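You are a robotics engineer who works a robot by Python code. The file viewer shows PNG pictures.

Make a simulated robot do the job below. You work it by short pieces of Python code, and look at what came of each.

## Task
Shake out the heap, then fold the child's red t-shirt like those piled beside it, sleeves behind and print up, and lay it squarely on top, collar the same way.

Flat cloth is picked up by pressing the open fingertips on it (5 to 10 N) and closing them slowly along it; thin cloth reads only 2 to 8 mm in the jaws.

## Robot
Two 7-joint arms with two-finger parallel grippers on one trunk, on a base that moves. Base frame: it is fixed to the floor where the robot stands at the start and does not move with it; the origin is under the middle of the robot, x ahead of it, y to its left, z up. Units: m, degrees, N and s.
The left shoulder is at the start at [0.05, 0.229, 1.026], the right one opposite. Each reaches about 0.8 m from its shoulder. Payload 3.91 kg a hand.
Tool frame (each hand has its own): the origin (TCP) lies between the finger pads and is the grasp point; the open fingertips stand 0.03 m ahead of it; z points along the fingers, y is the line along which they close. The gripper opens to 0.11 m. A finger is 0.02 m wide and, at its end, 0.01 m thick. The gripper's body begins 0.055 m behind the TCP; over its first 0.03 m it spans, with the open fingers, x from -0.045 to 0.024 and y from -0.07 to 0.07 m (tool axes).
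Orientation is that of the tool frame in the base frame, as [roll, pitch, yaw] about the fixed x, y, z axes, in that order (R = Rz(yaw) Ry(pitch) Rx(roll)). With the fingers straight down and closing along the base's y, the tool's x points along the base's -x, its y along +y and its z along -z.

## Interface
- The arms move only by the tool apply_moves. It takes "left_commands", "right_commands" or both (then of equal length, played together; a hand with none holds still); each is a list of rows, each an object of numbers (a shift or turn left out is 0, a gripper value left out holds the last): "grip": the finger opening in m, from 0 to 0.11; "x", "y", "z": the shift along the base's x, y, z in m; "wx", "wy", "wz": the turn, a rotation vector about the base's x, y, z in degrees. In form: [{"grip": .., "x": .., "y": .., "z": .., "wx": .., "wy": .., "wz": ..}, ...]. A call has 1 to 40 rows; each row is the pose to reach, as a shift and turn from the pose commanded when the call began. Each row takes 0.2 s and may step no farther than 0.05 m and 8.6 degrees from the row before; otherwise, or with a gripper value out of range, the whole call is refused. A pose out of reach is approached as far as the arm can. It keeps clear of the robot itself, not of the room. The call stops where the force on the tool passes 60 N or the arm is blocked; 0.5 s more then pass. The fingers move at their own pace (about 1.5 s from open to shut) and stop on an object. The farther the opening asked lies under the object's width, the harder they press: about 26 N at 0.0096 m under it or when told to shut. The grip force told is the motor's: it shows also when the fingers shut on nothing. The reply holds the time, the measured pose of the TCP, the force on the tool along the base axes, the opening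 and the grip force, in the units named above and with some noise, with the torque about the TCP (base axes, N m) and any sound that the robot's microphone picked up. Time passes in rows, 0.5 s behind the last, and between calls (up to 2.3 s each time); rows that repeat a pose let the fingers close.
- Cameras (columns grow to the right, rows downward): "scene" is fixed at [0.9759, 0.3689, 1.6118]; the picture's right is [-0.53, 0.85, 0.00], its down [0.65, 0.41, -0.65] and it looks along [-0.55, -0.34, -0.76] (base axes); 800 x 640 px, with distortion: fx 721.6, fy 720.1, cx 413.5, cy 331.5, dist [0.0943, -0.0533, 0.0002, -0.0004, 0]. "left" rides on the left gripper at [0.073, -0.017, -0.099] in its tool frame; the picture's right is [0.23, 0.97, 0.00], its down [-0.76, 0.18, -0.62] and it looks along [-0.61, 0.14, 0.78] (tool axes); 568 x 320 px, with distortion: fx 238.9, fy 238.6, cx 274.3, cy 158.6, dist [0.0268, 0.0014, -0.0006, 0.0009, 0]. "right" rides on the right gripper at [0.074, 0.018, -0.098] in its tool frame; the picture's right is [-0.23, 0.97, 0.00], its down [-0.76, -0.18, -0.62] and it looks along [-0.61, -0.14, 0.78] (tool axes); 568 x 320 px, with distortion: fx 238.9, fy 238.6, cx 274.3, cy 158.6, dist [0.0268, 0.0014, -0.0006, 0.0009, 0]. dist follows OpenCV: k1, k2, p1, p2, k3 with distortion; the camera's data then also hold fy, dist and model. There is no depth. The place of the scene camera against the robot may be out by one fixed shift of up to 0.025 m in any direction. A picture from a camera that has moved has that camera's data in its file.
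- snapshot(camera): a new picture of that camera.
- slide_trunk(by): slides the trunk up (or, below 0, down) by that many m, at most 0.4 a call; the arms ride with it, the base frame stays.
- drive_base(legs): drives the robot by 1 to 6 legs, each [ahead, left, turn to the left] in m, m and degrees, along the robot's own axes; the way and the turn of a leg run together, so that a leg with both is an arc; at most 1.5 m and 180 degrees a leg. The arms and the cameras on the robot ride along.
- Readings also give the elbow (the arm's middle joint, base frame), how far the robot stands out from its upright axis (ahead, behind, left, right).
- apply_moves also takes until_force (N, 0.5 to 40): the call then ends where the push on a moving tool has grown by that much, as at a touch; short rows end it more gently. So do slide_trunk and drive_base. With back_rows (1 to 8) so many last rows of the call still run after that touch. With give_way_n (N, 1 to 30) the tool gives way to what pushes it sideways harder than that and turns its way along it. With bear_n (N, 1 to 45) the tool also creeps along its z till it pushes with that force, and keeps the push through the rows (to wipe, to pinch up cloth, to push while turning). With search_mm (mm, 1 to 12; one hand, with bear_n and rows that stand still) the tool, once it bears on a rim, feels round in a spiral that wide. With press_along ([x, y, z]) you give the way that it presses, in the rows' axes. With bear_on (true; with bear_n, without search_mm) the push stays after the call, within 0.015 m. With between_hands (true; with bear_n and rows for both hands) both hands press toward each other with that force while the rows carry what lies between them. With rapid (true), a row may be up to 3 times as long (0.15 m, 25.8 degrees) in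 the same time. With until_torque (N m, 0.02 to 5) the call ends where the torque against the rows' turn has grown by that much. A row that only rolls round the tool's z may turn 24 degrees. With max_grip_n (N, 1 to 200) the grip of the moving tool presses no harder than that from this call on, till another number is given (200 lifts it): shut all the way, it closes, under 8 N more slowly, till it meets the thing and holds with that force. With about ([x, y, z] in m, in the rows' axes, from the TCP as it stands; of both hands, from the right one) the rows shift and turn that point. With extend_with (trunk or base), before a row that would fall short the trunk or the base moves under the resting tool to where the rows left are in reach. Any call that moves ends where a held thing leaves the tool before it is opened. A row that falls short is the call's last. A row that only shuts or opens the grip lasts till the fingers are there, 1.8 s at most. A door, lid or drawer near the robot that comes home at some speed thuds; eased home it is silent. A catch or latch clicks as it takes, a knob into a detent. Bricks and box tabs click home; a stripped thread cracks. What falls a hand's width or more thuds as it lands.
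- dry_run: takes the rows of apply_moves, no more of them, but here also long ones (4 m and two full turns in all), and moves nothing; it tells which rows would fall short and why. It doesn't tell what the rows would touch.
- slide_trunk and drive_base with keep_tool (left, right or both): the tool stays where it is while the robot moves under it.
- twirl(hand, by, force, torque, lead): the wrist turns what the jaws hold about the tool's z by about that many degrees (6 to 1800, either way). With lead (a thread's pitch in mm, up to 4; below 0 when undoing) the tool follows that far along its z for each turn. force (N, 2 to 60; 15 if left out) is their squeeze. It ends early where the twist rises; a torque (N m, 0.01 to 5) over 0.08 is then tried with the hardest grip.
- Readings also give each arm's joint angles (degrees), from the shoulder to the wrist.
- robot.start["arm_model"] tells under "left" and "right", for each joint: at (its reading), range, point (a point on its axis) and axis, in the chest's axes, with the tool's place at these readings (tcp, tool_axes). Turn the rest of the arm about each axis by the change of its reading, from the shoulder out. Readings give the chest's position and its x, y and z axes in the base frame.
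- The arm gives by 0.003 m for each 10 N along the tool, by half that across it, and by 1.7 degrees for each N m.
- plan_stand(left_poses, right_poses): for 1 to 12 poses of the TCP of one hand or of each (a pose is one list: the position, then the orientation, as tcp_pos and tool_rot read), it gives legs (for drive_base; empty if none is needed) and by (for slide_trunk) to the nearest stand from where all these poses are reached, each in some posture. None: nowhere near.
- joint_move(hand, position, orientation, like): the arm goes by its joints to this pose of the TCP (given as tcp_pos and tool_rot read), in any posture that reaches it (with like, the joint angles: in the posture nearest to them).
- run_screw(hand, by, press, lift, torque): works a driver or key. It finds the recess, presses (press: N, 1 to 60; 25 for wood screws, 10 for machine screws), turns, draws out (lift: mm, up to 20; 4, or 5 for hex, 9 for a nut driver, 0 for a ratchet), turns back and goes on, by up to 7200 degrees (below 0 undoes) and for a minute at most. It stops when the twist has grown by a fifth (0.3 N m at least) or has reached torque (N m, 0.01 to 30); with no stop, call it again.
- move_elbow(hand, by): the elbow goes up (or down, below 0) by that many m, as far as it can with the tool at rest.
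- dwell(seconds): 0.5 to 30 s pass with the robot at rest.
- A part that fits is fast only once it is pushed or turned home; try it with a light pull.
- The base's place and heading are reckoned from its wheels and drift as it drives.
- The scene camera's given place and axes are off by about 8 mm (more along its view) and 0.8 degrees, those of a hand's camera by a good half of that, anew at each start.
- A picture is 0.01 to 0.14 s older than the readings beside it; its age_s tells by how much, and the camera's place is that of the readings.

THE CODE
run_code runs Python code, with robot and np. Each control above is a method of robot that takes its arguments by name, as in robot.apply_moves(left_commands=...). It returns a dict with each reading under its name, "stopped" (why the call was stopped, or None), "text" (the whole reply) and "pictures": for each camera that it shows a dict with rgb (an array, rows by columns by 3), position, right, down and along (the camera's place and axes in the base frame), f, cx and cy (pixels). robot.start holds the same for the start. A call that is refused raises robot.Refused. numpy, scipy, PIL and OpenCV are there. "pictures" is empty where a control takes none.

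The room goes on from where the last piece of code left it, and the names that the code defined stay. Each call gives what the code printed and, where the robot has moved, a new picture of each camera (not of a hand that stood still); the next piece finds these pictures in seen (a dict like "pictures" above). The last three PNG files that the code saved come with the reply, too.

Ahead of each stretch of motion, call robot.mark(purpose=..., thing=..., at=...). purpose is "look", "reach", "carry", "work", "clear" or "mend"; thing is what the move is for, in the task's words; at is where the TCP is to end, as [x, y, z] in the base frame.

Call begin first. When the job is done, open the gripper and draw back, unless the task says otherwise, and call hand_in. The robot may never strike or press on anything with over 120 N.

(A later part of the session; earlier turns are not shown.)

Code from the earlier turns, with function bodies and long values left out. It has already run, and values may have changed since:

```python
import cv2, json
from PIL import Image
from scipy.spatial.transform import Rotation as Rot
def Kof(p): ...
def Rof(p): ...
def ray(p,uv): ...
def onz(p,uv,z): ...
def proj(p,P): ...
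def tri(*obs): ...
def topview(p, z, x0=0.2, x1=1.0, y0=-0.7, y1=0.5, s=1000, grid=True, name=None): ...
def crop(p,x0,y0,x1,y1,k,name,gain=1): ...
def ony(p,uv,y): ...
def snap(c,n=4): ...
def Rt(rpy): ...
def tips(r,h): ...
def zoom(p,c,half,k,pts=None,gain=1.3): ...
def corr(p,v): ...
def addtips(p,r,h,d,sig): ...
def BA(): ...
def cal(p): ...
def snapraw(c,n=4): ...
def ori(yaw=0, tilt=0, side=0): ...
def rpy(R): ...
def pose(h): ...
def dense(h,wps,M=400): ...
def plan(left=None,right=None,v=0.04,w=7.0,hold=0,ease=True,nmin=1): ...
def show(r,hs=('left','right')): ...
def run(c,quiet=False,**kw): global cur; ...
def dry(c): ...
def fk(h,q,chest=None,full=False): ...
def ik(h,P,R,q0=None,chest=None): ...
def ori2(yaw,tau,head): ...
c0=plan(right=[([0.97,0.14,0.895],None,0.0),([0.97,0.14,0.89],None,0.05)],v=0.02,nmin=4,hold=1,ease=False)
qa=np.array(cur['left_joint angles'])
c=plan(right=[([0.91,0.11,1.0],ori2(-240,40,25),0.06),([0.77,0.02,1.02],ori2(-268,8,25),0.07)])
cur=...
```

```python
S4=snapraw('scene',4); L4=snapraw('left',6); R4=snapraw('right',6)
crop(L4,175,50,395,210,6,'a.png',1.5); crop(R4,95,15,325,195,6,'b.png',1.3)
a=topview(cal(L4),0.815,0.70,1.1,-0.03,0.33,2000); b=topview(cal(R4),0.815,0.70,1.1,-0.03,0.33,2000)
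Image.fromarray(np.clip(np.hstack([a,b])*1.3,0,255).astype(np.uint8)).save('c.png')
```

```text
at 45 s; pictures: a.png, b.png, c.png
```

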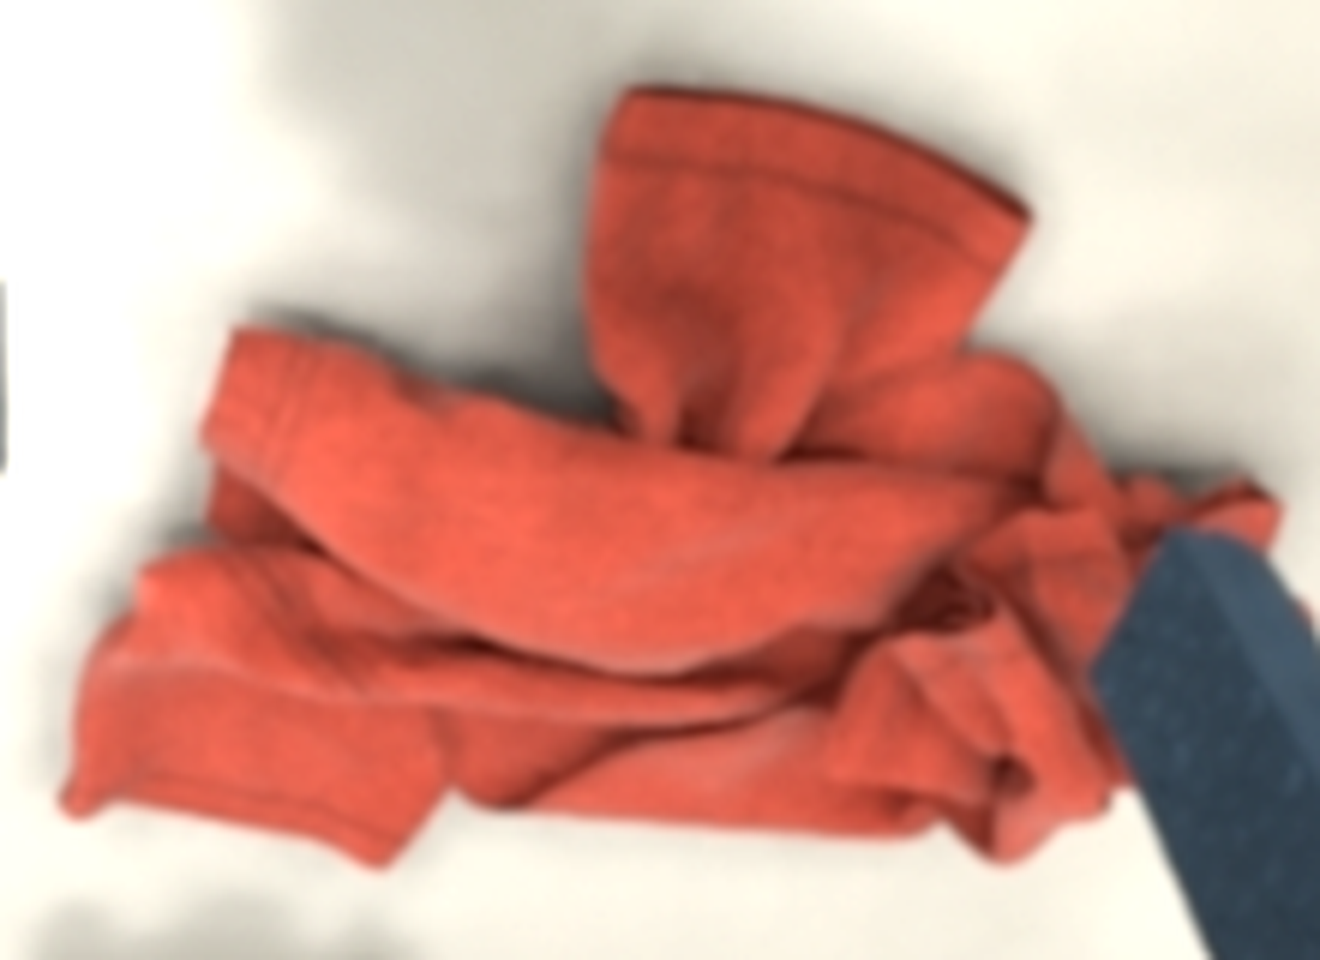

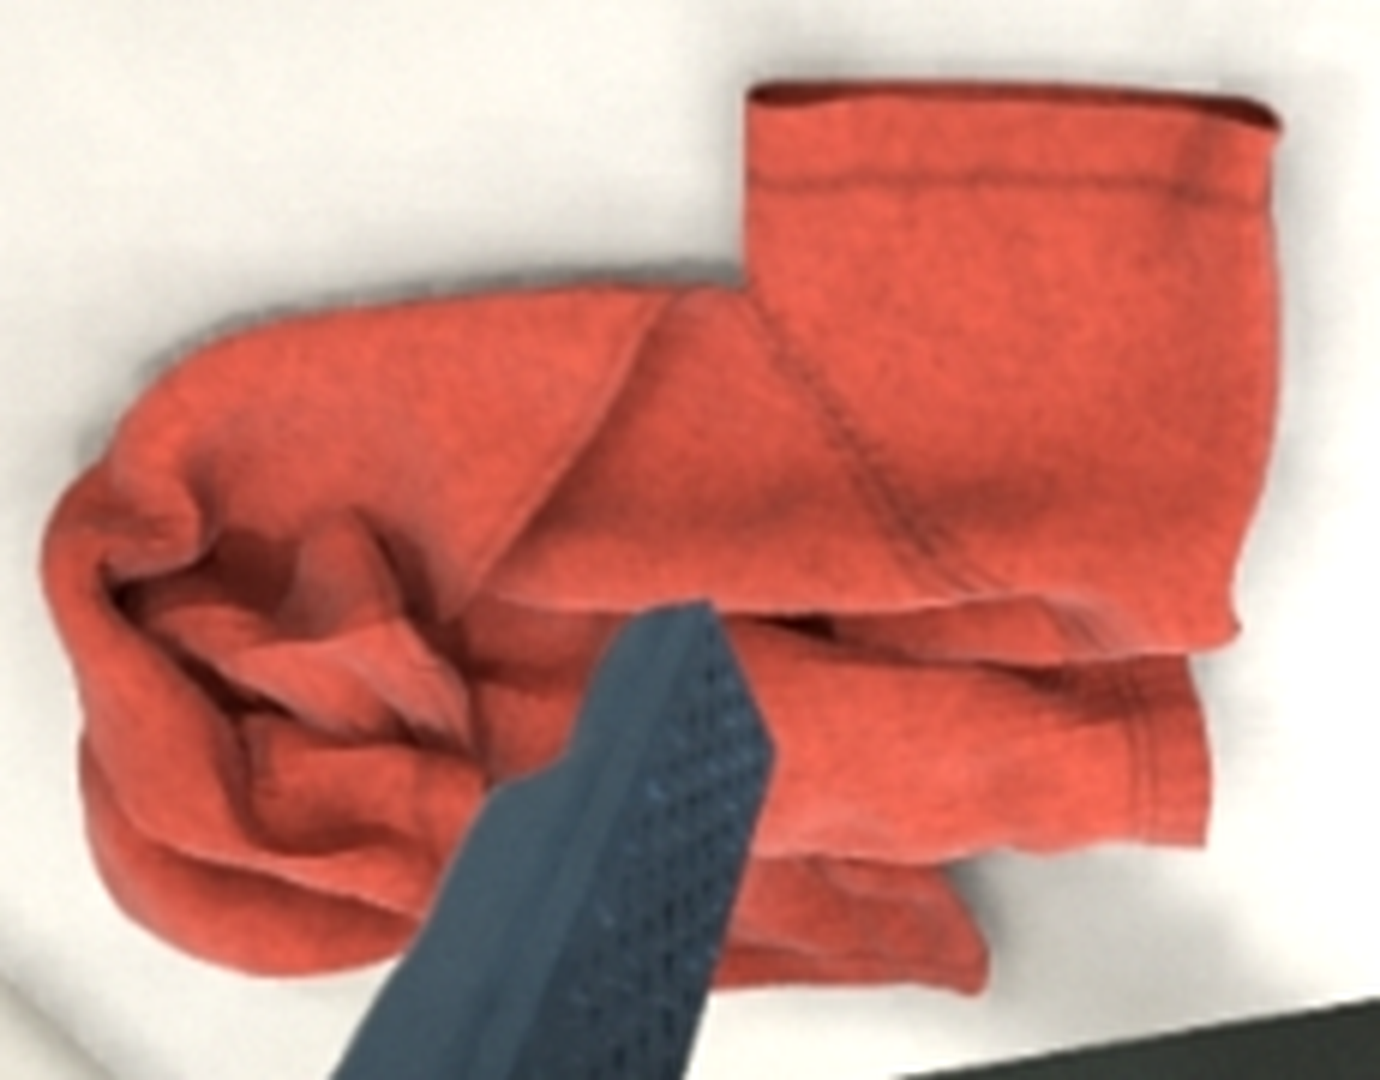

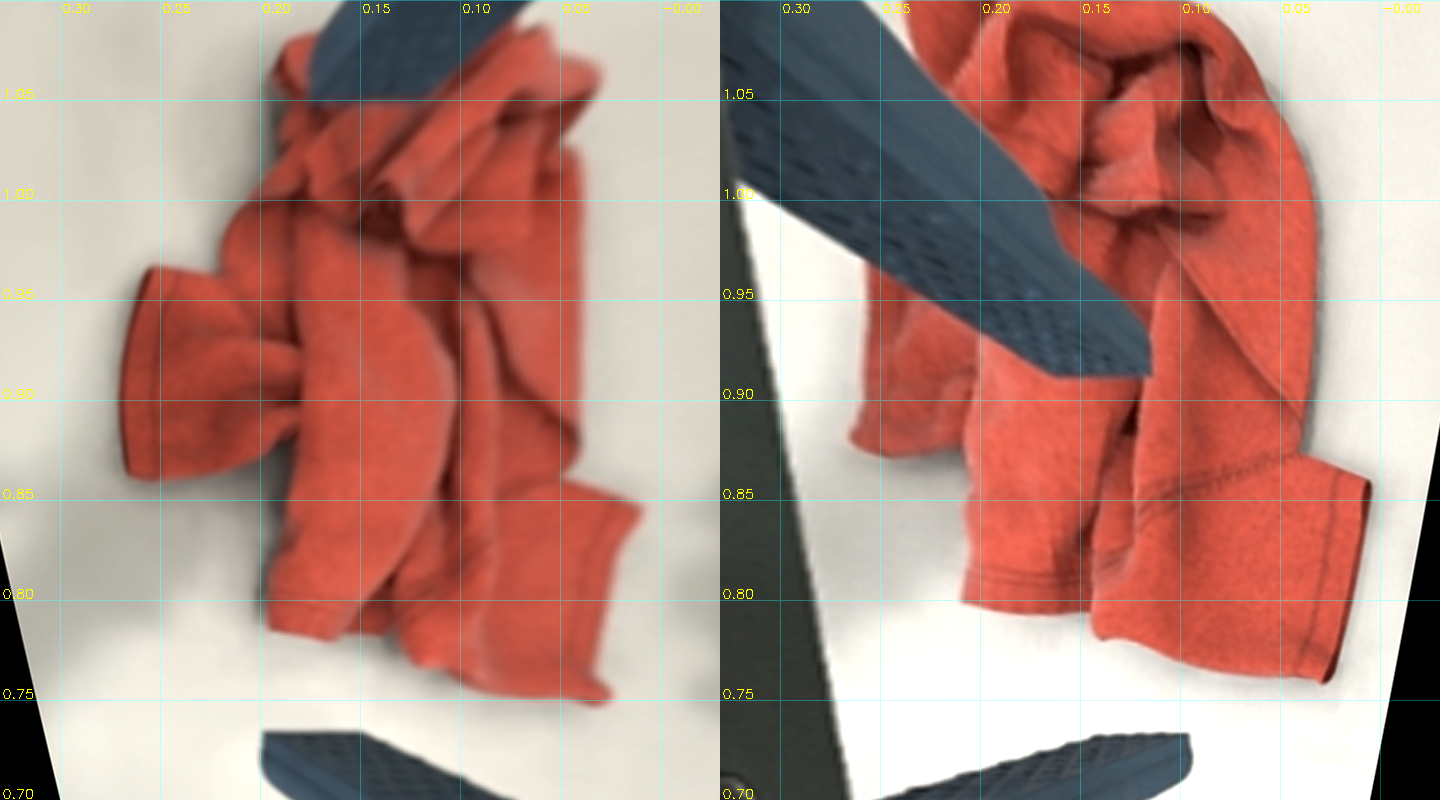

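```python
cL,cR,cS=cal(L4),cal(R4),cal(S4)
print('cuffB near',tri((cL,(280,65)),(cR,(259.2,180))))
print('cuffA near',tri((cL,(185,183.5)),(cR,(308.5,36)),(cS,(250,538))))
print('cuffA far',tri((cL,(238.5,194.5)),(cR,(219.5,30.5)),(cS,(175,603))))
print('ridge',tri((cL,(198,146)),(cR,(301.5,120)),(cS,(310,594))))
print('collar',tri((cL,(214.3,104.7)),(cR,(296,156)),(cS,(347,634))))
for uv in [(273,85),(272.5,97),(275,110)]: print('B edge',onz(cL,uv,0.808))
for uv in [(307,50),(308,75),(305,97),(300.5,112)]: print('A edge',onz(cR,uv,0.812))
RL=ori(-90,10); RR=ori(90,10)
gl=np.array([0.879,0.213,0.83]); gr=np.array([0.775,0.092,0.83])
print(ik('left',gl,RL),ik('right',gr,RR))
c=plan(left=[([0.87,0.235,0.94],RL,0.06),(gl+[0,0.008,0.045],RL,0.046)],right=[([0.775,0.07,0.94],RR,0.055),(gr+[0,-0.008,0.045],RR,0.046)],v=0.035)
dry(c)
```

```text
cuffB near (array([0.87023196, 0.26422351, 0.81431424]), [0.0058, 0.0058])
cuffA near (array([0.75414518, 0.0295657 , 0.81391691]), [0.0061, 0.0037, 0.0025])
cuffA far (array([0.85373867, 0.00710584, 0.81369607]), [0.007, 0.0059, 0.0025])
ridge (array([0.77387792, 0.13156577, 0.82998417]), [0.0056, 0.0041, 0.0022])
collar (array([0.78996542, 0.1964211 , 0.82943321]), [0.0066, 0.0052, 0.0055])
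B edge [0.86305101 0.23500864 0.808     ]
B edge [0.86653929 0.21723668 0.808     ]
B edge [0.8752037  0.19722047 0.808     ]
A edge [0.76126695 0.04503076 0.812     ]
A edge [0.76333138 0.0756783  0.812     ]
A edge [0.770678   0.10589899 0.812     ]
A edge [0.77982637 0.12863586 0.812     ]
(array([  85. ,   11.6, -114. ,   39.7,  116.4,  -66.3,  -67.5]), 0.0, 0.0) (array([  88.8,    7.6, -114.1,   69. ,  -76.2,   58.4,  147.4]), 0.0, 0.0)
[7, 7] every row is in reach
at 45 s; pictures: scene
```

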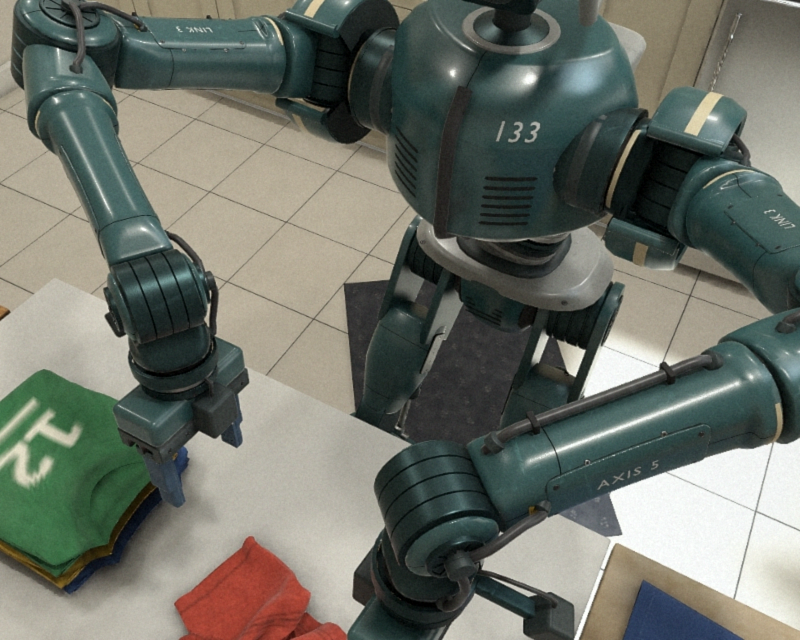

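```python
robot.mark(purpose='reach',thing="the shoulders of the red t-shirt",at=gr.tolist())
r=run(c)
def over(p,pts,name=None,box=(134,0,474,210),k=4,gain=1.3):
    x0,y0,x1,y1=box
    M=np.array([[k,0,-x0*k],[0,k,-y0*k]],float)
    im=cv2.warpAffine(np.clip(p['rgb']*float(gain),0,255).astype(np.uint8),M,(int((x1-x0)*k),int((y1-y0)*k)),flags=cv2.INTER_CUBIC)
    if len(pts):
        for q in proj(cal(p),pts): cv2.circle(im,(int((q[0]-x0)*k),int((q[1]-y0)*k)),3,(0,255,255),-1)
    if name: Image.fromarray(im).save(name)
    return im
def tipsat(P,R,g): return [np.array(P)+R@np.array([sx*0.01,sy*(g/2+t),0.03]) for sy in(-1,1) for t in (0,0.01) for sx in(-1,1)]
L5=snapraw('left');R5=snapraw('right')
over(L5,tipsat(gl,RL,0.046),'a.png');over(R5,tipsat(gr,RR,0.046),'b.png')
```

```text
t 46.9 stopped None base [0.2612, 0.0808, 0.0] chest z 1.146
  left [0.8788, 0.2208, 0.8748] [179.9, 10.1, 89.8] F [-0.2, 0.2, 0.2] gap 0.0456 gf 0.0 q [90.2, 15.1, -113.1, 45.4, 116.3, -69.4, -65.3] el [0.6141, 0.373, 1.139]
  right [0.775, 0.0835, 0.8743] [180.0, 10.0, -89.9] F [-0.3, -0.3, 0.1] gap 0.0455 gf 0.1 q [93.8, 10.5, -112.4, 73.4, -74.1, 61.9, 148.1] el [0.6181, -0.1869, 1.1589]
at 47 s; pictures: scene, right, left, a.png, b.png
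```

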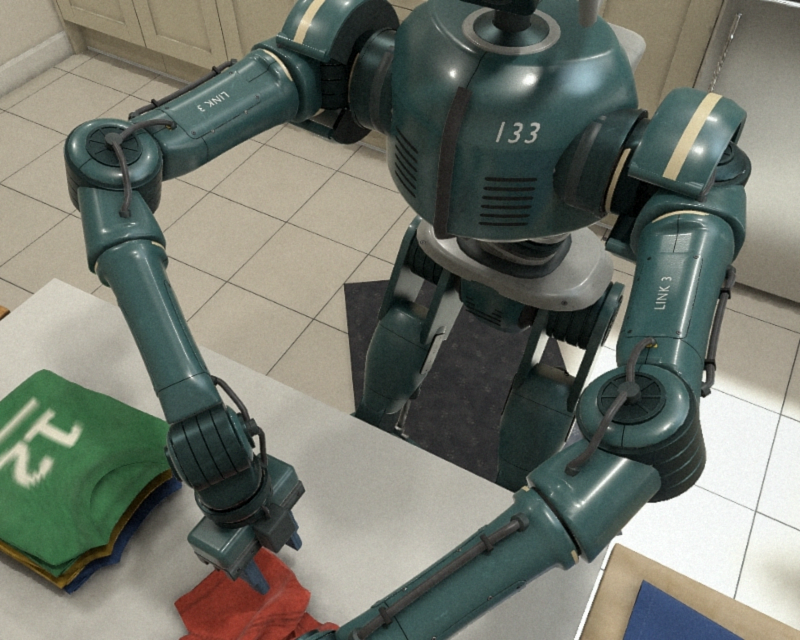

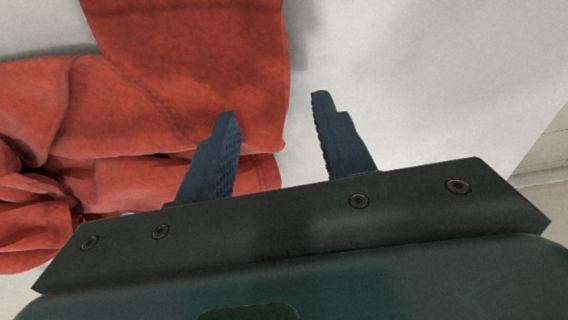

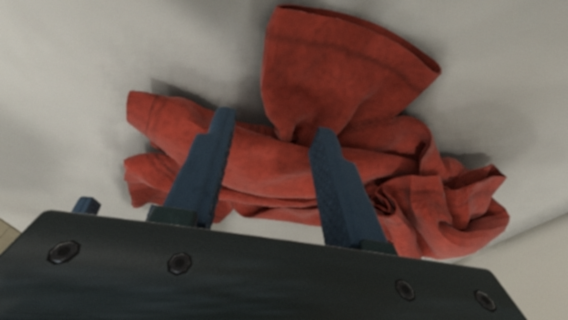

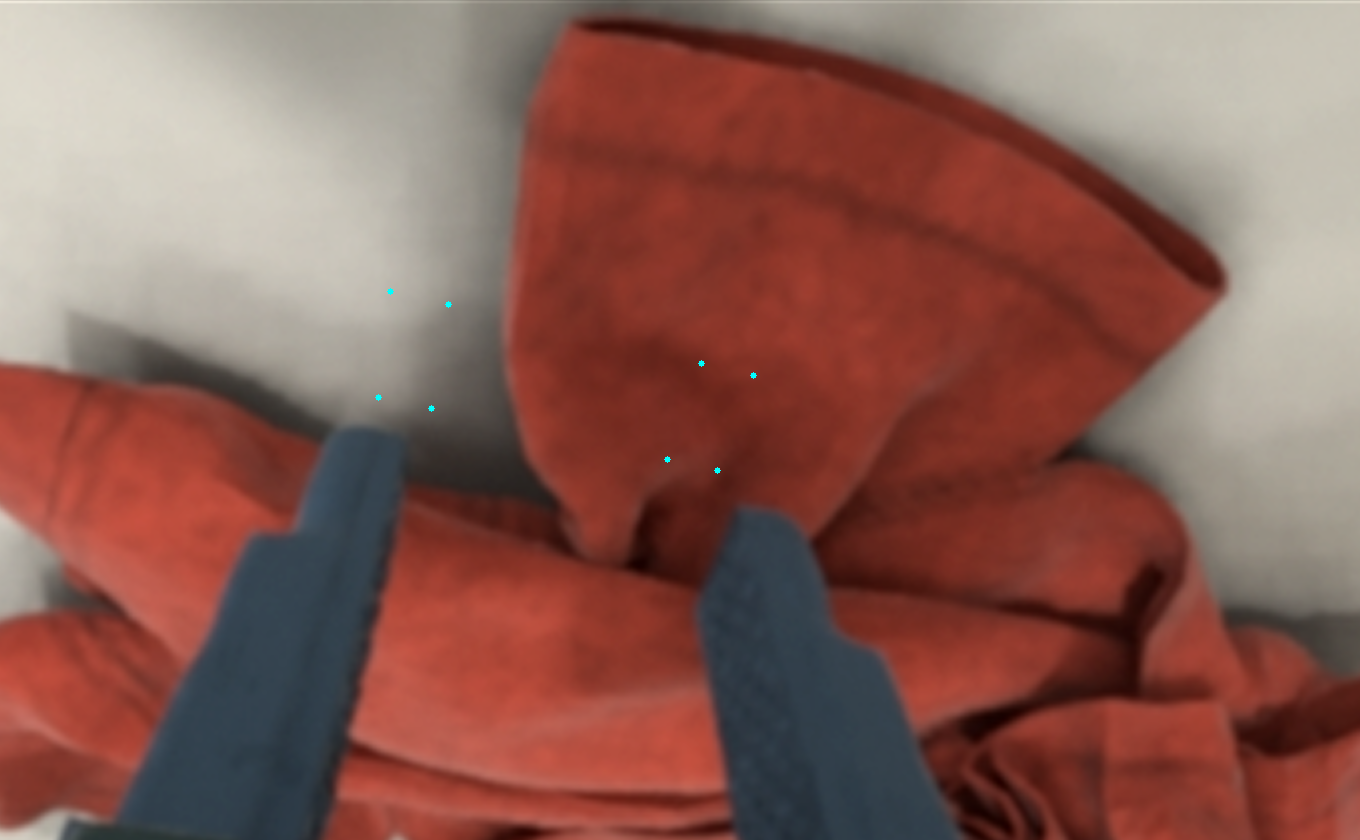

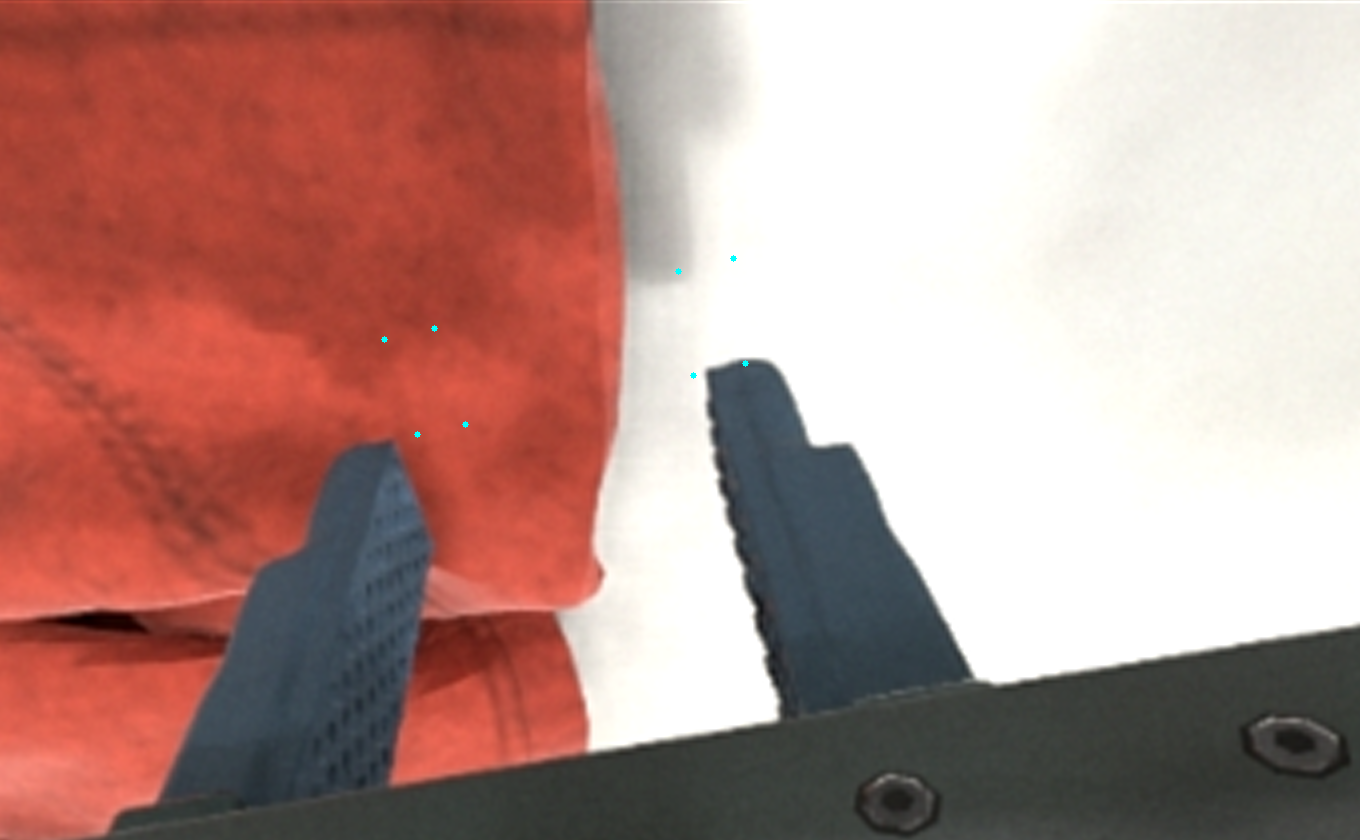

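```python
gl=np.array([0.881,0.214,0.842]); gr=np.array([0.778,0.096,0.842])
robot.mark(purpose='reach',thing="the shoulders of the red t-shirt",at=gr.tolist())
r=run(plan(left=[(gl,RL,0.046)],right=[(gr,RR,0.046)],v=0.02))
rows=[dict(grip=0.046)]*5+[dict(grip=g) for g in (0.04,0.033,0.026,0.019,0.012,0.005,0,0)]
r=run({'left_commands':rows,'right_commands':rows},bear_n=6)
```

```text
t 47.7 stopped None base [0.2612, 0.0808, 0.0] chest z 1.1461
  left [0.8812, 0.2134, 0.8425] [-179.8, 9.7, 89.9] F [0.0, 0.1, 0.3] gap 0.0456 gf 0.0 q [86.7, 11.4, -115.1, 39.7, 117.8, -67.5, -67.5] el [0.6161, 0.3529, 1.12]
  right [0.7777, 0.0969, 0.842] [179.9, 10.0, -89.9] F [-0.4, 0.1, 0.1] gap 0.0455 gf 0.0 q [89.8, 7.0, -113.3, 68.4, -75.3, 59.9, 147.1] el [0.62, -0.168, 1.1371]
t 52.1 stopped None base [0.2612, 0.0808, 0.0] chest z 1.146
  left [0.882, 0.2111, 0.8291] [179.9, 10.1, 90.1] F [1.3, 0.0, 5.9] gap 0.0034 gf 25.6 q [84.6, 10.4, -114.0, 37.2, 117.1, -66.7, -68.5] el [0.6161, 0.348, 1.109]
  right [0.7789, 0.0987, 0.8348] [-179.5, 10.3, -90.0] F [0.9, -0.2, 6.9] gap 0.0029 gf 26.1 q [88.9, 6.6, -113.6, 67.6, -76.0, 58.7, 147.2] el [0.6202, -0.166, 1.132]
at 52 s; pictures: scene, right, left
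```

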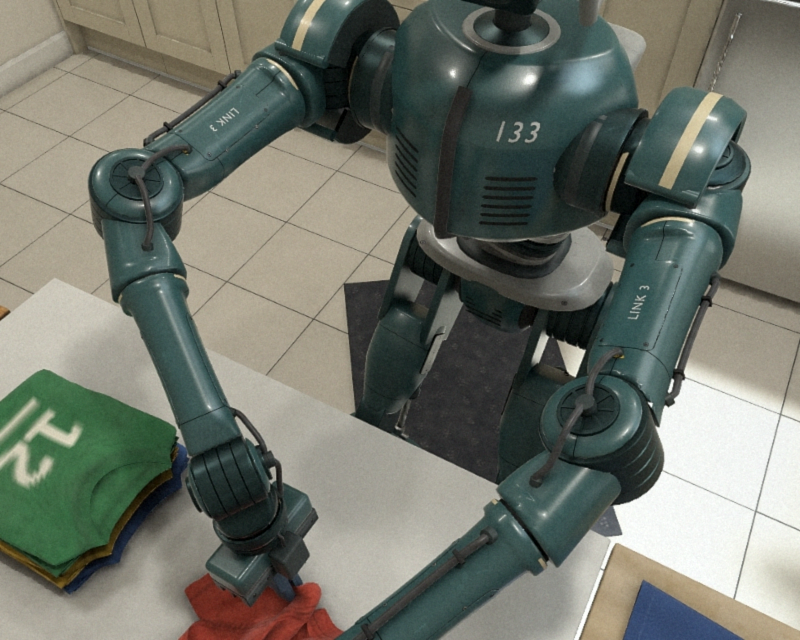

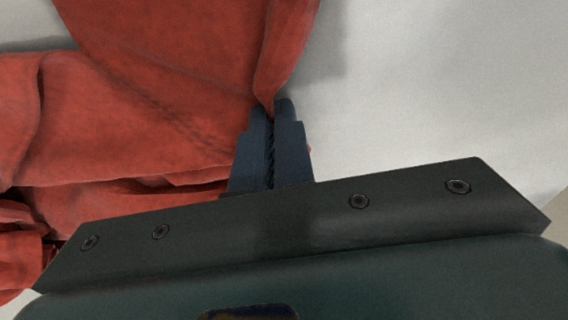

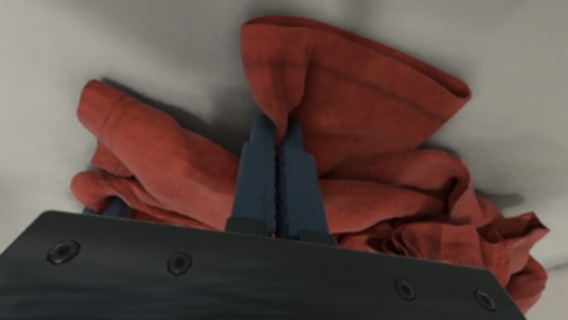

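```python
def oL(tau,lean=15,yaw=0): return Rot.from_euler('z',yaw,degrees=True).as_matrix()@Rot.from_euler('y',-tau,degrees=True).as_matrix()@ori(-90,lean)
def oR(tau,lean=15,yaw=0): return Rot.from_euler('z',yaw,degrees=True).as_matrix()@Rot.from_euler('y',-tau,degrees=True).as_matrix()@ori(90,lean)
c=plan(left=[([0.86,0.25,0.92],oL(5,12),0.0),([0.78,0.29,1.12],oL(25),0.0),([0.72,0.30,1.36],oL(45),0.0)],
       right=[([0.79,0.06,0.92],oR(5,12),0.0),([0.77,0.01,1.12],oR(25),0.0),([0.72,0.0,1.36],oR(45),0.0)],v=0.04)
d=robot.dry_run(**c); print(len(c['right_commands']),d['text'])
if 'every row' in d['text']:
    robot.mark(purpose='work',thing="shake out the red t-shirt: lift it by the shoulders",at=[0.72,0.0,1.36])
    r=run(c)
```

```text
16 every row is in reach
t 55.8 stopped None base [0.2612, 0.0808, 0.0] chest z 1.147
  left [0.719, 0.3, 1.3561] [134.4, 10.2, 79.5] F [-0.2, 0.0, -0.5] gap 0.0034 gf 25.4 q [148.1, 51.0, -100.4, 94.9, 109.2, -79.5, -48.3] el [0.4241, 0.5379, 1.324]
  right [0.7189, -0.0009, 1.3559] [-134.6, 10.8, -79.3] F [0.2, 0.0, -1.0] gap 0.0029 gf 26.0 q [142.6, 32.7, -92.9, 92.4, -75.3, 78.2, 148.9] el [0.4759, -0.2989, 1.3619]
at 56 s; pictures: scene, right, left
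```

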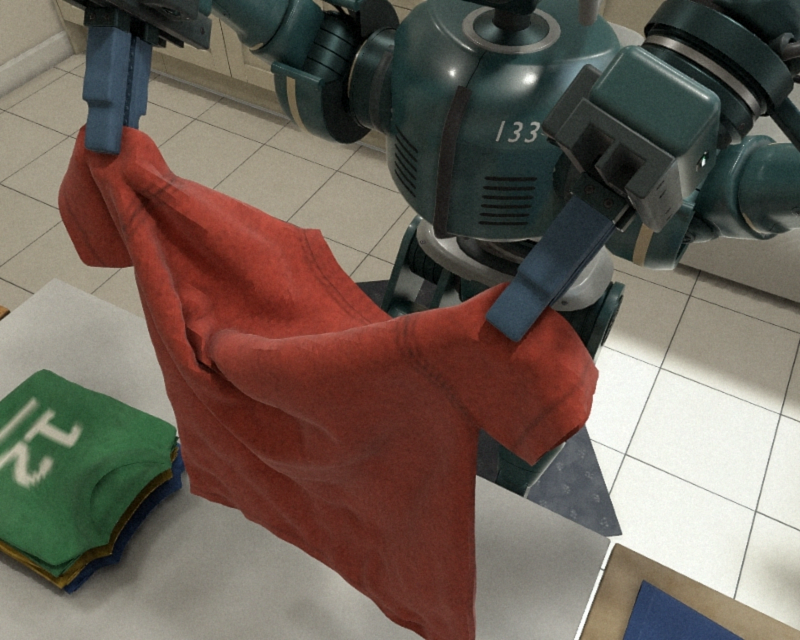

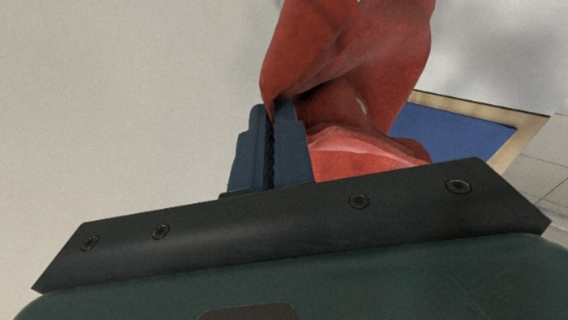

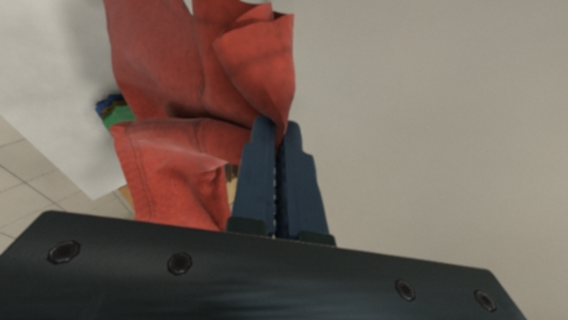

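```python
robot.mark(purpose='work',thing="shake out the red t-shirt: spread the shoulders",at=[0.72,-0.035,1.356])
c={'left_commands':[dict(y=0.005*i) for i in range(1,8)],'right_commands':[dict(y=-0.005*i) for i in range(1,8)]}
r=run(c,until_force=2.5)
```

```text
t 57.7 stopped None base [0.2612, 0.0808, 0.0] chest z 1.147
  left [0.7188, 0.3346, 1.3562] [134.4, 10.2, 79.5] F [-0.2, -0.3, -0.6] gap 0.0034 gf 26.3 q [147.5, 55.0, -99.6, 93.7, 109.0, -81.5, -52.9] el [0.4169, 0.552, 1.309]
  right [0.7187, -0.0359, 1.3558] [-134.5, 10.8, -79.3] F [-0.1, -0.2, -0.5] gap 0.0029 gf 25.7 q [142.3, 38.0, -92.5, 94.2, -75.2, 79.3, 145.6] el [0.468, -0.3229, 1.35]
at 58 s; pictures: scene, right, left
```

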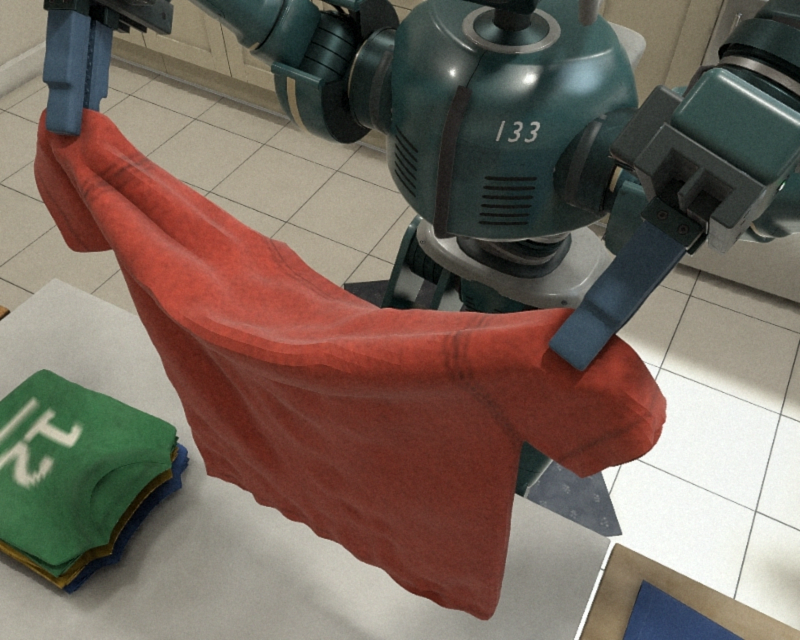

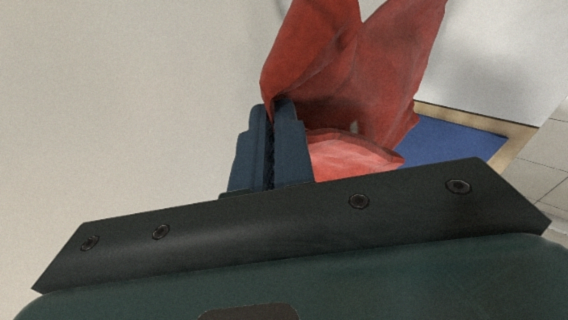

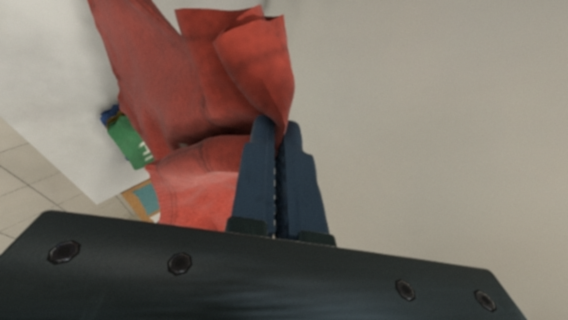

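```python
S6=snapraw('scene',2); cS=cal(S6)
def onx(p,uv,x):
    o,d=ray(p,uv); return o+d*(x-o[0])/d[0]
for n,uv in dict(hemR=(207,475),hemL=(487,618),pitL=(521,443),pitR=(112,252),shL=(460,315),shR=(125,165),cuffLtop=(665,410),cuffLbot=(585,476)).items():
    print(n,[onx(cS,uv,x).round(3).tolist() for x in (0.72,0.74,0.76)])
for z in (1.28,1.30,1.32): print('neck',onz(cS,(287,242),z).round(3),onz(cS,(390,309),z).round(3))
print(robot.dwell.__doc__)
for x,z,t in [(0.95,1.3,70),(1.0,1.28,75),(1.03,1.25,75),(0.63,0.84,45),(0.62,0.90,45),(0.62,0.84,30)]:
    print(x,z,ik('left',np.array([x,0.345,z]),oL(t)),ik('right',np.array([x,-0.045,z]),oR(t)))
```

```text
hemR [[0.72, -0.072, 0.809], [0.74, -0.036, 0.874], [0.76, 0.0, 0.938]]
hemL [[0.72, 0.314, 0.898], [0.74, 0.319, 0.955], [0.76, 0.324, 1.012]]
pitL [[0.72, 0.31, 1.211], [0.74, 0.315, 1.244], [0.76, 0.321, 1.276]]
pitR [[0.72, -0.073, 1.188], [0.74, -0.037, 1.222], [0.76, -0.0, 1.256]]
shL [[0.72, 0.258, 1.306], [0.74, 0.268, 1.331], [0.76, 0.278, 1.355]]
shR [[0.72, -0.01, 1.302], [0.74, 0.021, 1.327], [0.76, 0.052, 1.352]]
cuffLtop [[0.72, 0.38, 1.305], [0.74, 0.38, 1.329], [0.76, 0.38, 1.354]]
cuffLbot [[0.72, 0.354, 1.211], [0.74, 0.356, 1.244], [0.76, 0.358, 1.276]]
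neck [0.704 0.115 1.28 ] [0.718 0.208 1.28 ]
neck [0.72  0.131 1.3  ] [0.733 0.218 1.3  ]
neck [0.736 0.147 1.32 ] [0.748 0.229 1.32 ]
None
0.95 1.3 (array([ 122.5,   43.1, -103.6,   70.2,   91.8,  -37.3,  -66.9]), 0.0, 0.0) (array([ 121.8,   28.6, -102.1,   71.8, -105.4,   41.1,  137.9]), 0.0, 0.0)
1.0 1.28 (array([ 115.4,   37.3, -102.4,   59.1,   93.6,  -28.2,  -74. ]), 0.0, 0.0) (array([ 116.1,   23.5, -103.5,   60.9, -109.2,   31.6,  136.2]), 0.0, 0.0)
1.03 1.25 (array([109.5,  32.8, -99.5,  50. ,  98.6, -25.9, -82.8]), 0.0, 0.0) (array([ 111.8,   19.3, -104.6,   52. , -105.6,   26.7,  131.1]), 0.0, 0.0)
0.63 0.84 (array([  82.1,   81.6, -126.9,  134.3,   -1.3,  -36. ,    6. ]), 0.0, 0.0) (array([  -5.6,   31.8,  -24.6,  135.1, -161. ,   68.3,  123.2]), 8.2, 7.2)
0.62 0.9 (array([ 109.8,   91.1, -142.1,  141. ,   22.7,  -35.7,  -15.9]), 6.7, 1.6) (array([  45.6,   53.6,  -74.6,  141. , -161. ,   73.9,  169. ]), 17.1, 3.4)
0.62 0.84 (array([  93. ,   80.6, -129.3,  133.6,   36.4,  -38. ,  -17.5]), 0.0, 0.0) (array([  44.1,   53.3,  -77.3,  135.3, -153. ,   70.4,  169. ]), 0.0, 0.0)
at 59 s; pictures: none, as the robot has not moved
```

```python
TH=3.5
def pair(x,z,tau,half=0.188,yc0=0.157,lean=15):
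    yc=yc0+np.tan(np.radians(TH))*(x-0.55); l=np.array([-np.sin(np.radians(TH)),np.cos(np.radians(TH)),0])
    c=np.array([x,yc,z]); return (c+half*l,oL(tau,lean,TH),0.0),(c-half*l,oR(tau,lean,TH),0.0)
def plan2(ws,**k): return plan(left=[w[0] for w in ws],right=[w[1] for w in ws],**k)
lay=[pair(0.90,1.35,62),pair(1.02,1.29,75),pair(1.0,1.22,72),pair(0.85,1.08,50),pair(0.70,0.94,25),pair(0.615,0.845,12)]
c=plan2(lay,v=0.035); dry(c)
for h,i in(('left',0),('right',1)):
    q=cur[h+'_joint angles']
    for w in lay:
        q,e1,e2=ik(h,w[i][0],w[i][1],q); print(h,q,e1,e2,fk(h,q,full=True)[2][3].round(2))
```

```text
[28, 28] every row is in reach
left [ 132.6   46.  -102.9   73.1   96.4  -54.7  -64.8] 0.0 0.0 [0.48 0.52 1.3 ]
left [ 115.3   36.4 -101.6   53.8   94.3  -29.9  -76.1] 0.0 0.0 [0.55 0.48 1.26]
left [ 113.4   43.5 -106.    68.1   81.6  -26.3  -60.4] 0.0 0.0 [0.53 0.51 1.24]
left [ 114.8   63.9 -111.6  105.8   72.5  -42.4  -41. ] 0.0 0.0 [0.45 0.58 1.2 ]
left [ 109.2   75.9 -119.7  125.7   75.1  -51.5  -35.7] 0.0 0.0 [0.4  0.61 1.17]
left [  99.1   77.9 -127.9  130.1   69.   -48.   -31.3] 0.0 0.0 [0.39 0.61 1.15]
right [127.1  23.3 -97.3  65.5 -89.3  53.4 127.2] 0.0 0.0 [ 0.54 -0.25  1.32]
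right [112.1  11.3 -98.4  40.5 -93.9  30.3 115.2] 0.0 0.0 [ 0.6  -0.19  1.26]
right [ 109.5   19.2 -101.9   58.2 -110.6   29.3  135.8] 0.0 0.0 [ 0.59 -0.23  1.24]
right [ 109.7   36.7 -106.7   99.6 -116.3   45.8  158.6] 0.0 0.0 [ 0.56 -0.32  1.23]
right [ 103.1   43.3 -113.2  120.5 -111.6   52.2  169. ] 0.0 0.0 [ 0.54 -0.35  1.19]
right [  76.6   47.6 -101.2  125.5 -119.2   61.4  169. ] 0.0 0.0 [ 0.53 -0.36  1.09]
at 59 s; pictures: scene
```

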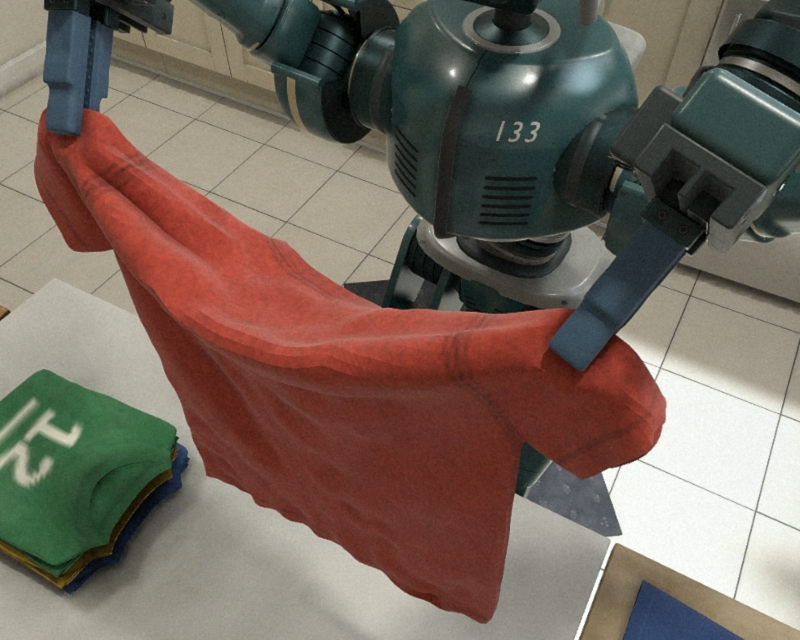

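```python
robot.mark(purpose='work',thing="shake out the red t-shirt",at=[0.78,-0.02,1.36])
seq=[(0.02,0.03),(0.06,0.08),(0.03,-0.03),(0.08,0.08),(0.04,-0.03),(0.06,0.0),(0.06,0.0)]
c={'left_commands':[dict(x=a,z=b,y=0.012*min(1,(i+1)/3)) for i,(a,b) in enumerate(seq)],'right_commands':[dict(x=a,z=b,y=0.010*min(1,(i+1)/3)) for i,(a,b) in enumerate(seq)]}
d=robot.dry_run(**c); print(d['text'])
if 'every row' in d['text']: r=run(c,rapid=True)
```

```text
every row is in reach
t 61.4 stopped None base [0.2611, 0.0808, 0.0] chest z 1.1467
  left [0.7784, 0.347, 1.3558] [134.3, 10.4, 79.6] F [-0.2, -0.2, -0.4] gap 0.0034 gf 26.1 q [142.5, 49.6, -101.6, 81.6, 108.6, -77.7, -60.6] el [0.444, 0.5331, 1.3151]
  right [0.7779, -0.025, 1.3561] [-134.6, 10.5, -79.6] F [0.0, 0.2, -0.7] gap 0.0029 gf 26.1 q [138.3, 31.3, -94.8, 82.0, -76.9, 76.4, 139.3] el [0.495, -0.2921, 1.3508]
at 61 s; pictures: scene, right, left
```

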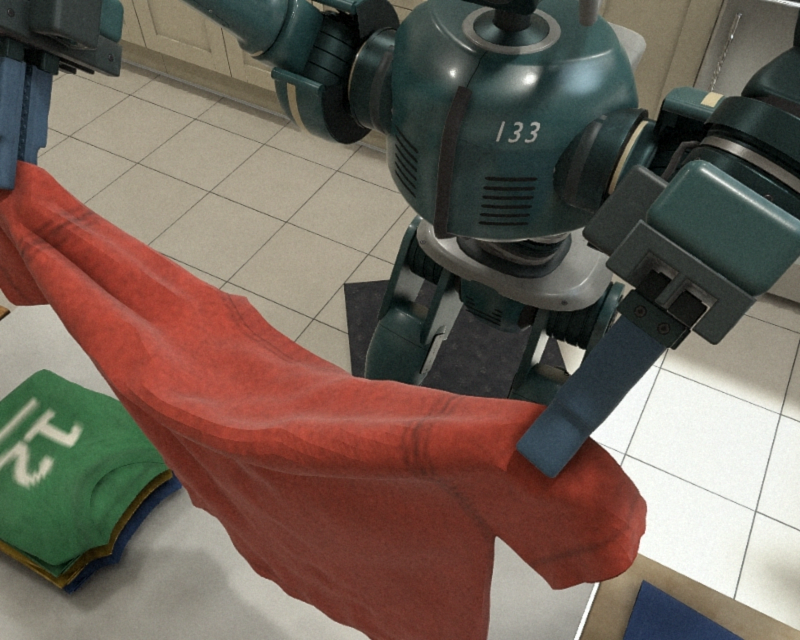

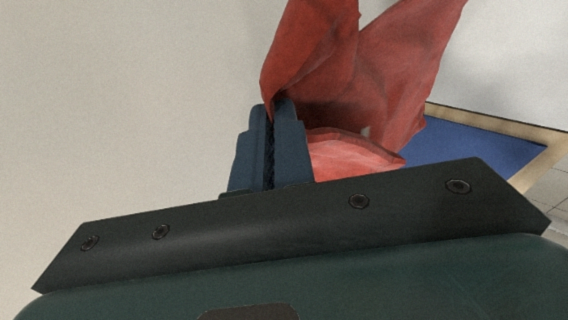

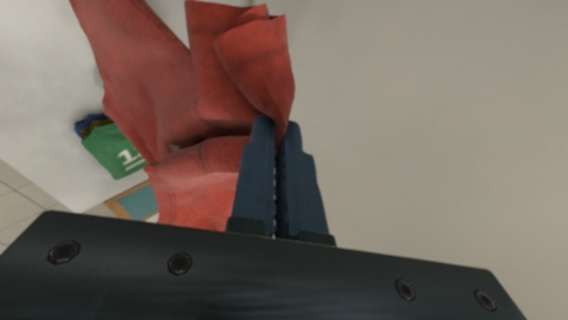

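```python
c=plan2(lay[:-1],v=0.035)
d=robot.dry_run(**c); print(d['text'])
if 'every row' in d['text']:
    robot.mark(purpose='work',thing="lay the red t-shirt flat, print down",at=lay[-1][1][0].tolist())
    r=run(c)
```

```text
every row is in reach
t 69.0 stopped None base [0.2612, 0.0808, 0.0] chest z 1.1466
  left [0.6892, 0.3537, 0.9404] [154.0, 13.5, 87.1] F [0.0, -0.1, 0.1] gap 0.0032 gf 25.8 q [113.1, 75.2, -124.0, 125.7, 75.2, -50.5, -35.1] el [0.401, 0.605, 1.1731]
  right [0.7123, -0.0218, 0.9397] [-154.1, 13.5, -80.1] F [-0.1, 0.1, -0.3] gap 0.0029 gf 26.0 q [105.6, 42.5, -116.1, 120.4, -111.2, 50.3, 170.1] el [0.544, -0.344, 1.203]
at 69 s; pictures: scene, right, left
```

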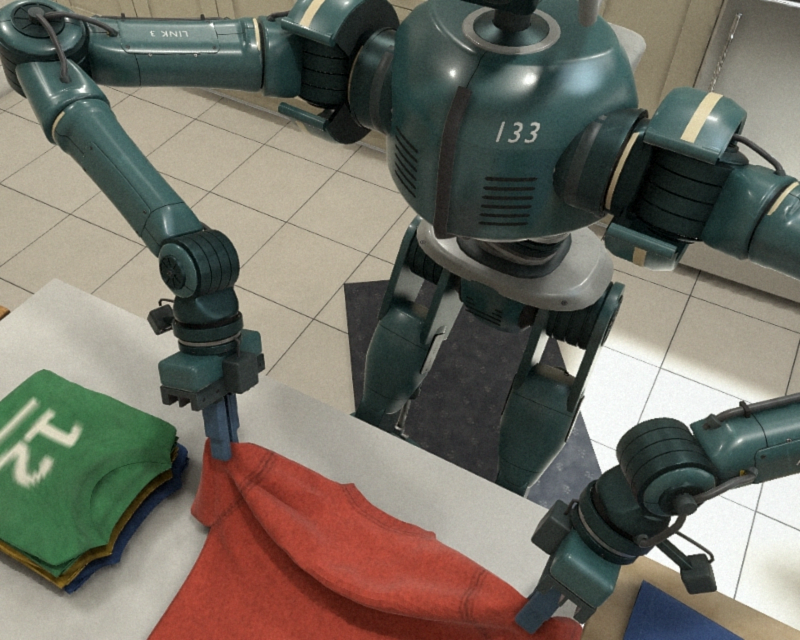

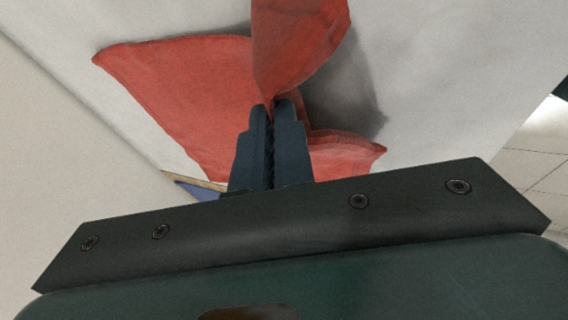

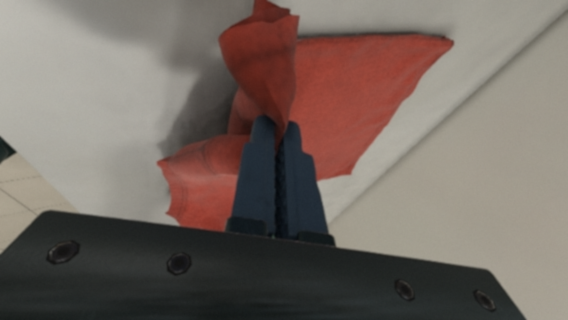

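```python
def pair2(x,z,tau,half,lean,dy):
    a,b=pair(x,z,tau,half); return (a[0],oL(tau,lean,TH-dy),0.0),(b[0],oR(tau,lean,TH+dy),0.0)
c=plan2([pair2(0.655,0.885,18,0.187,6,8),pair2(0.615,0.842,12,0.185,2,14)],v=0.02)
d=robot.dry_run(**c); print(d['text'])
if 'every row' in d['text']:
    robot.mark(purpose='work',thing="lay the red t-shirt flat, print down",at=lay[-1][1][0].tolist())
    r=run(c)
```

```text
every row is in reach
t 71.7 stopped None base [0.2612, 0.0808, 0.0] chest z 1.1468
  left [0.604, 0.3458, 0.8426] [168.5, 2.2, 78.9] F [0.2, 0.0, 0.2] gap 0.0031 gf 26.3 q [94.6, 71.2, -122.4, 131.2, 62.9, -59.7, -33.9] el [0.426, 0.598, 1.145]
  right [0.6264, -0.0241, 0.8426] [-168.2, 2.0, -72.2] F [0.2, 0.5, -0.1] gap 0.0029 gf 26.0 q [90.2, 37.1, -115.0, 123.7, -116.1, 64.2, 166.3] el [0.5679, -0.321, 1.1389]
at 72 s; pictures: scene, right, left
```

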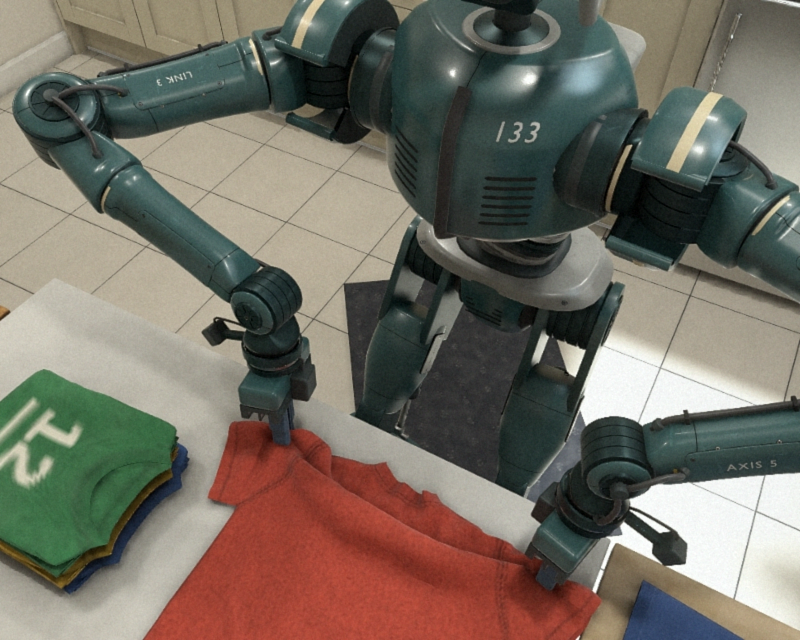

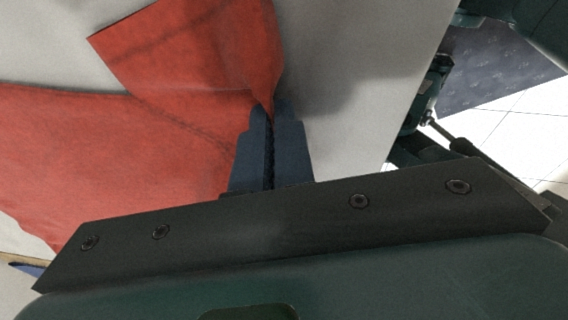

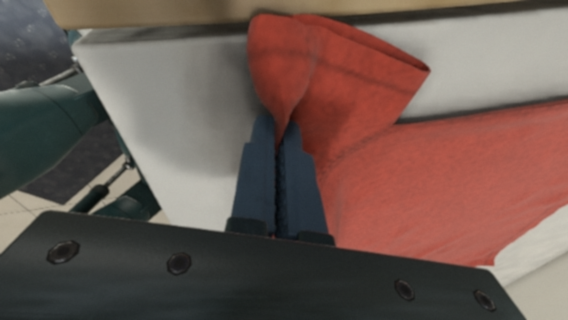

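```python
S7=snapraw('scene',4); crop(S7,190,390,620,640,3.4,'a.png',1.5)
topview(cal(S7),0.803,0.5,0.95,-0.15,0.45,2000,name='b.png')
```

```text
at 72 s; pictures: a.png, b.png
```

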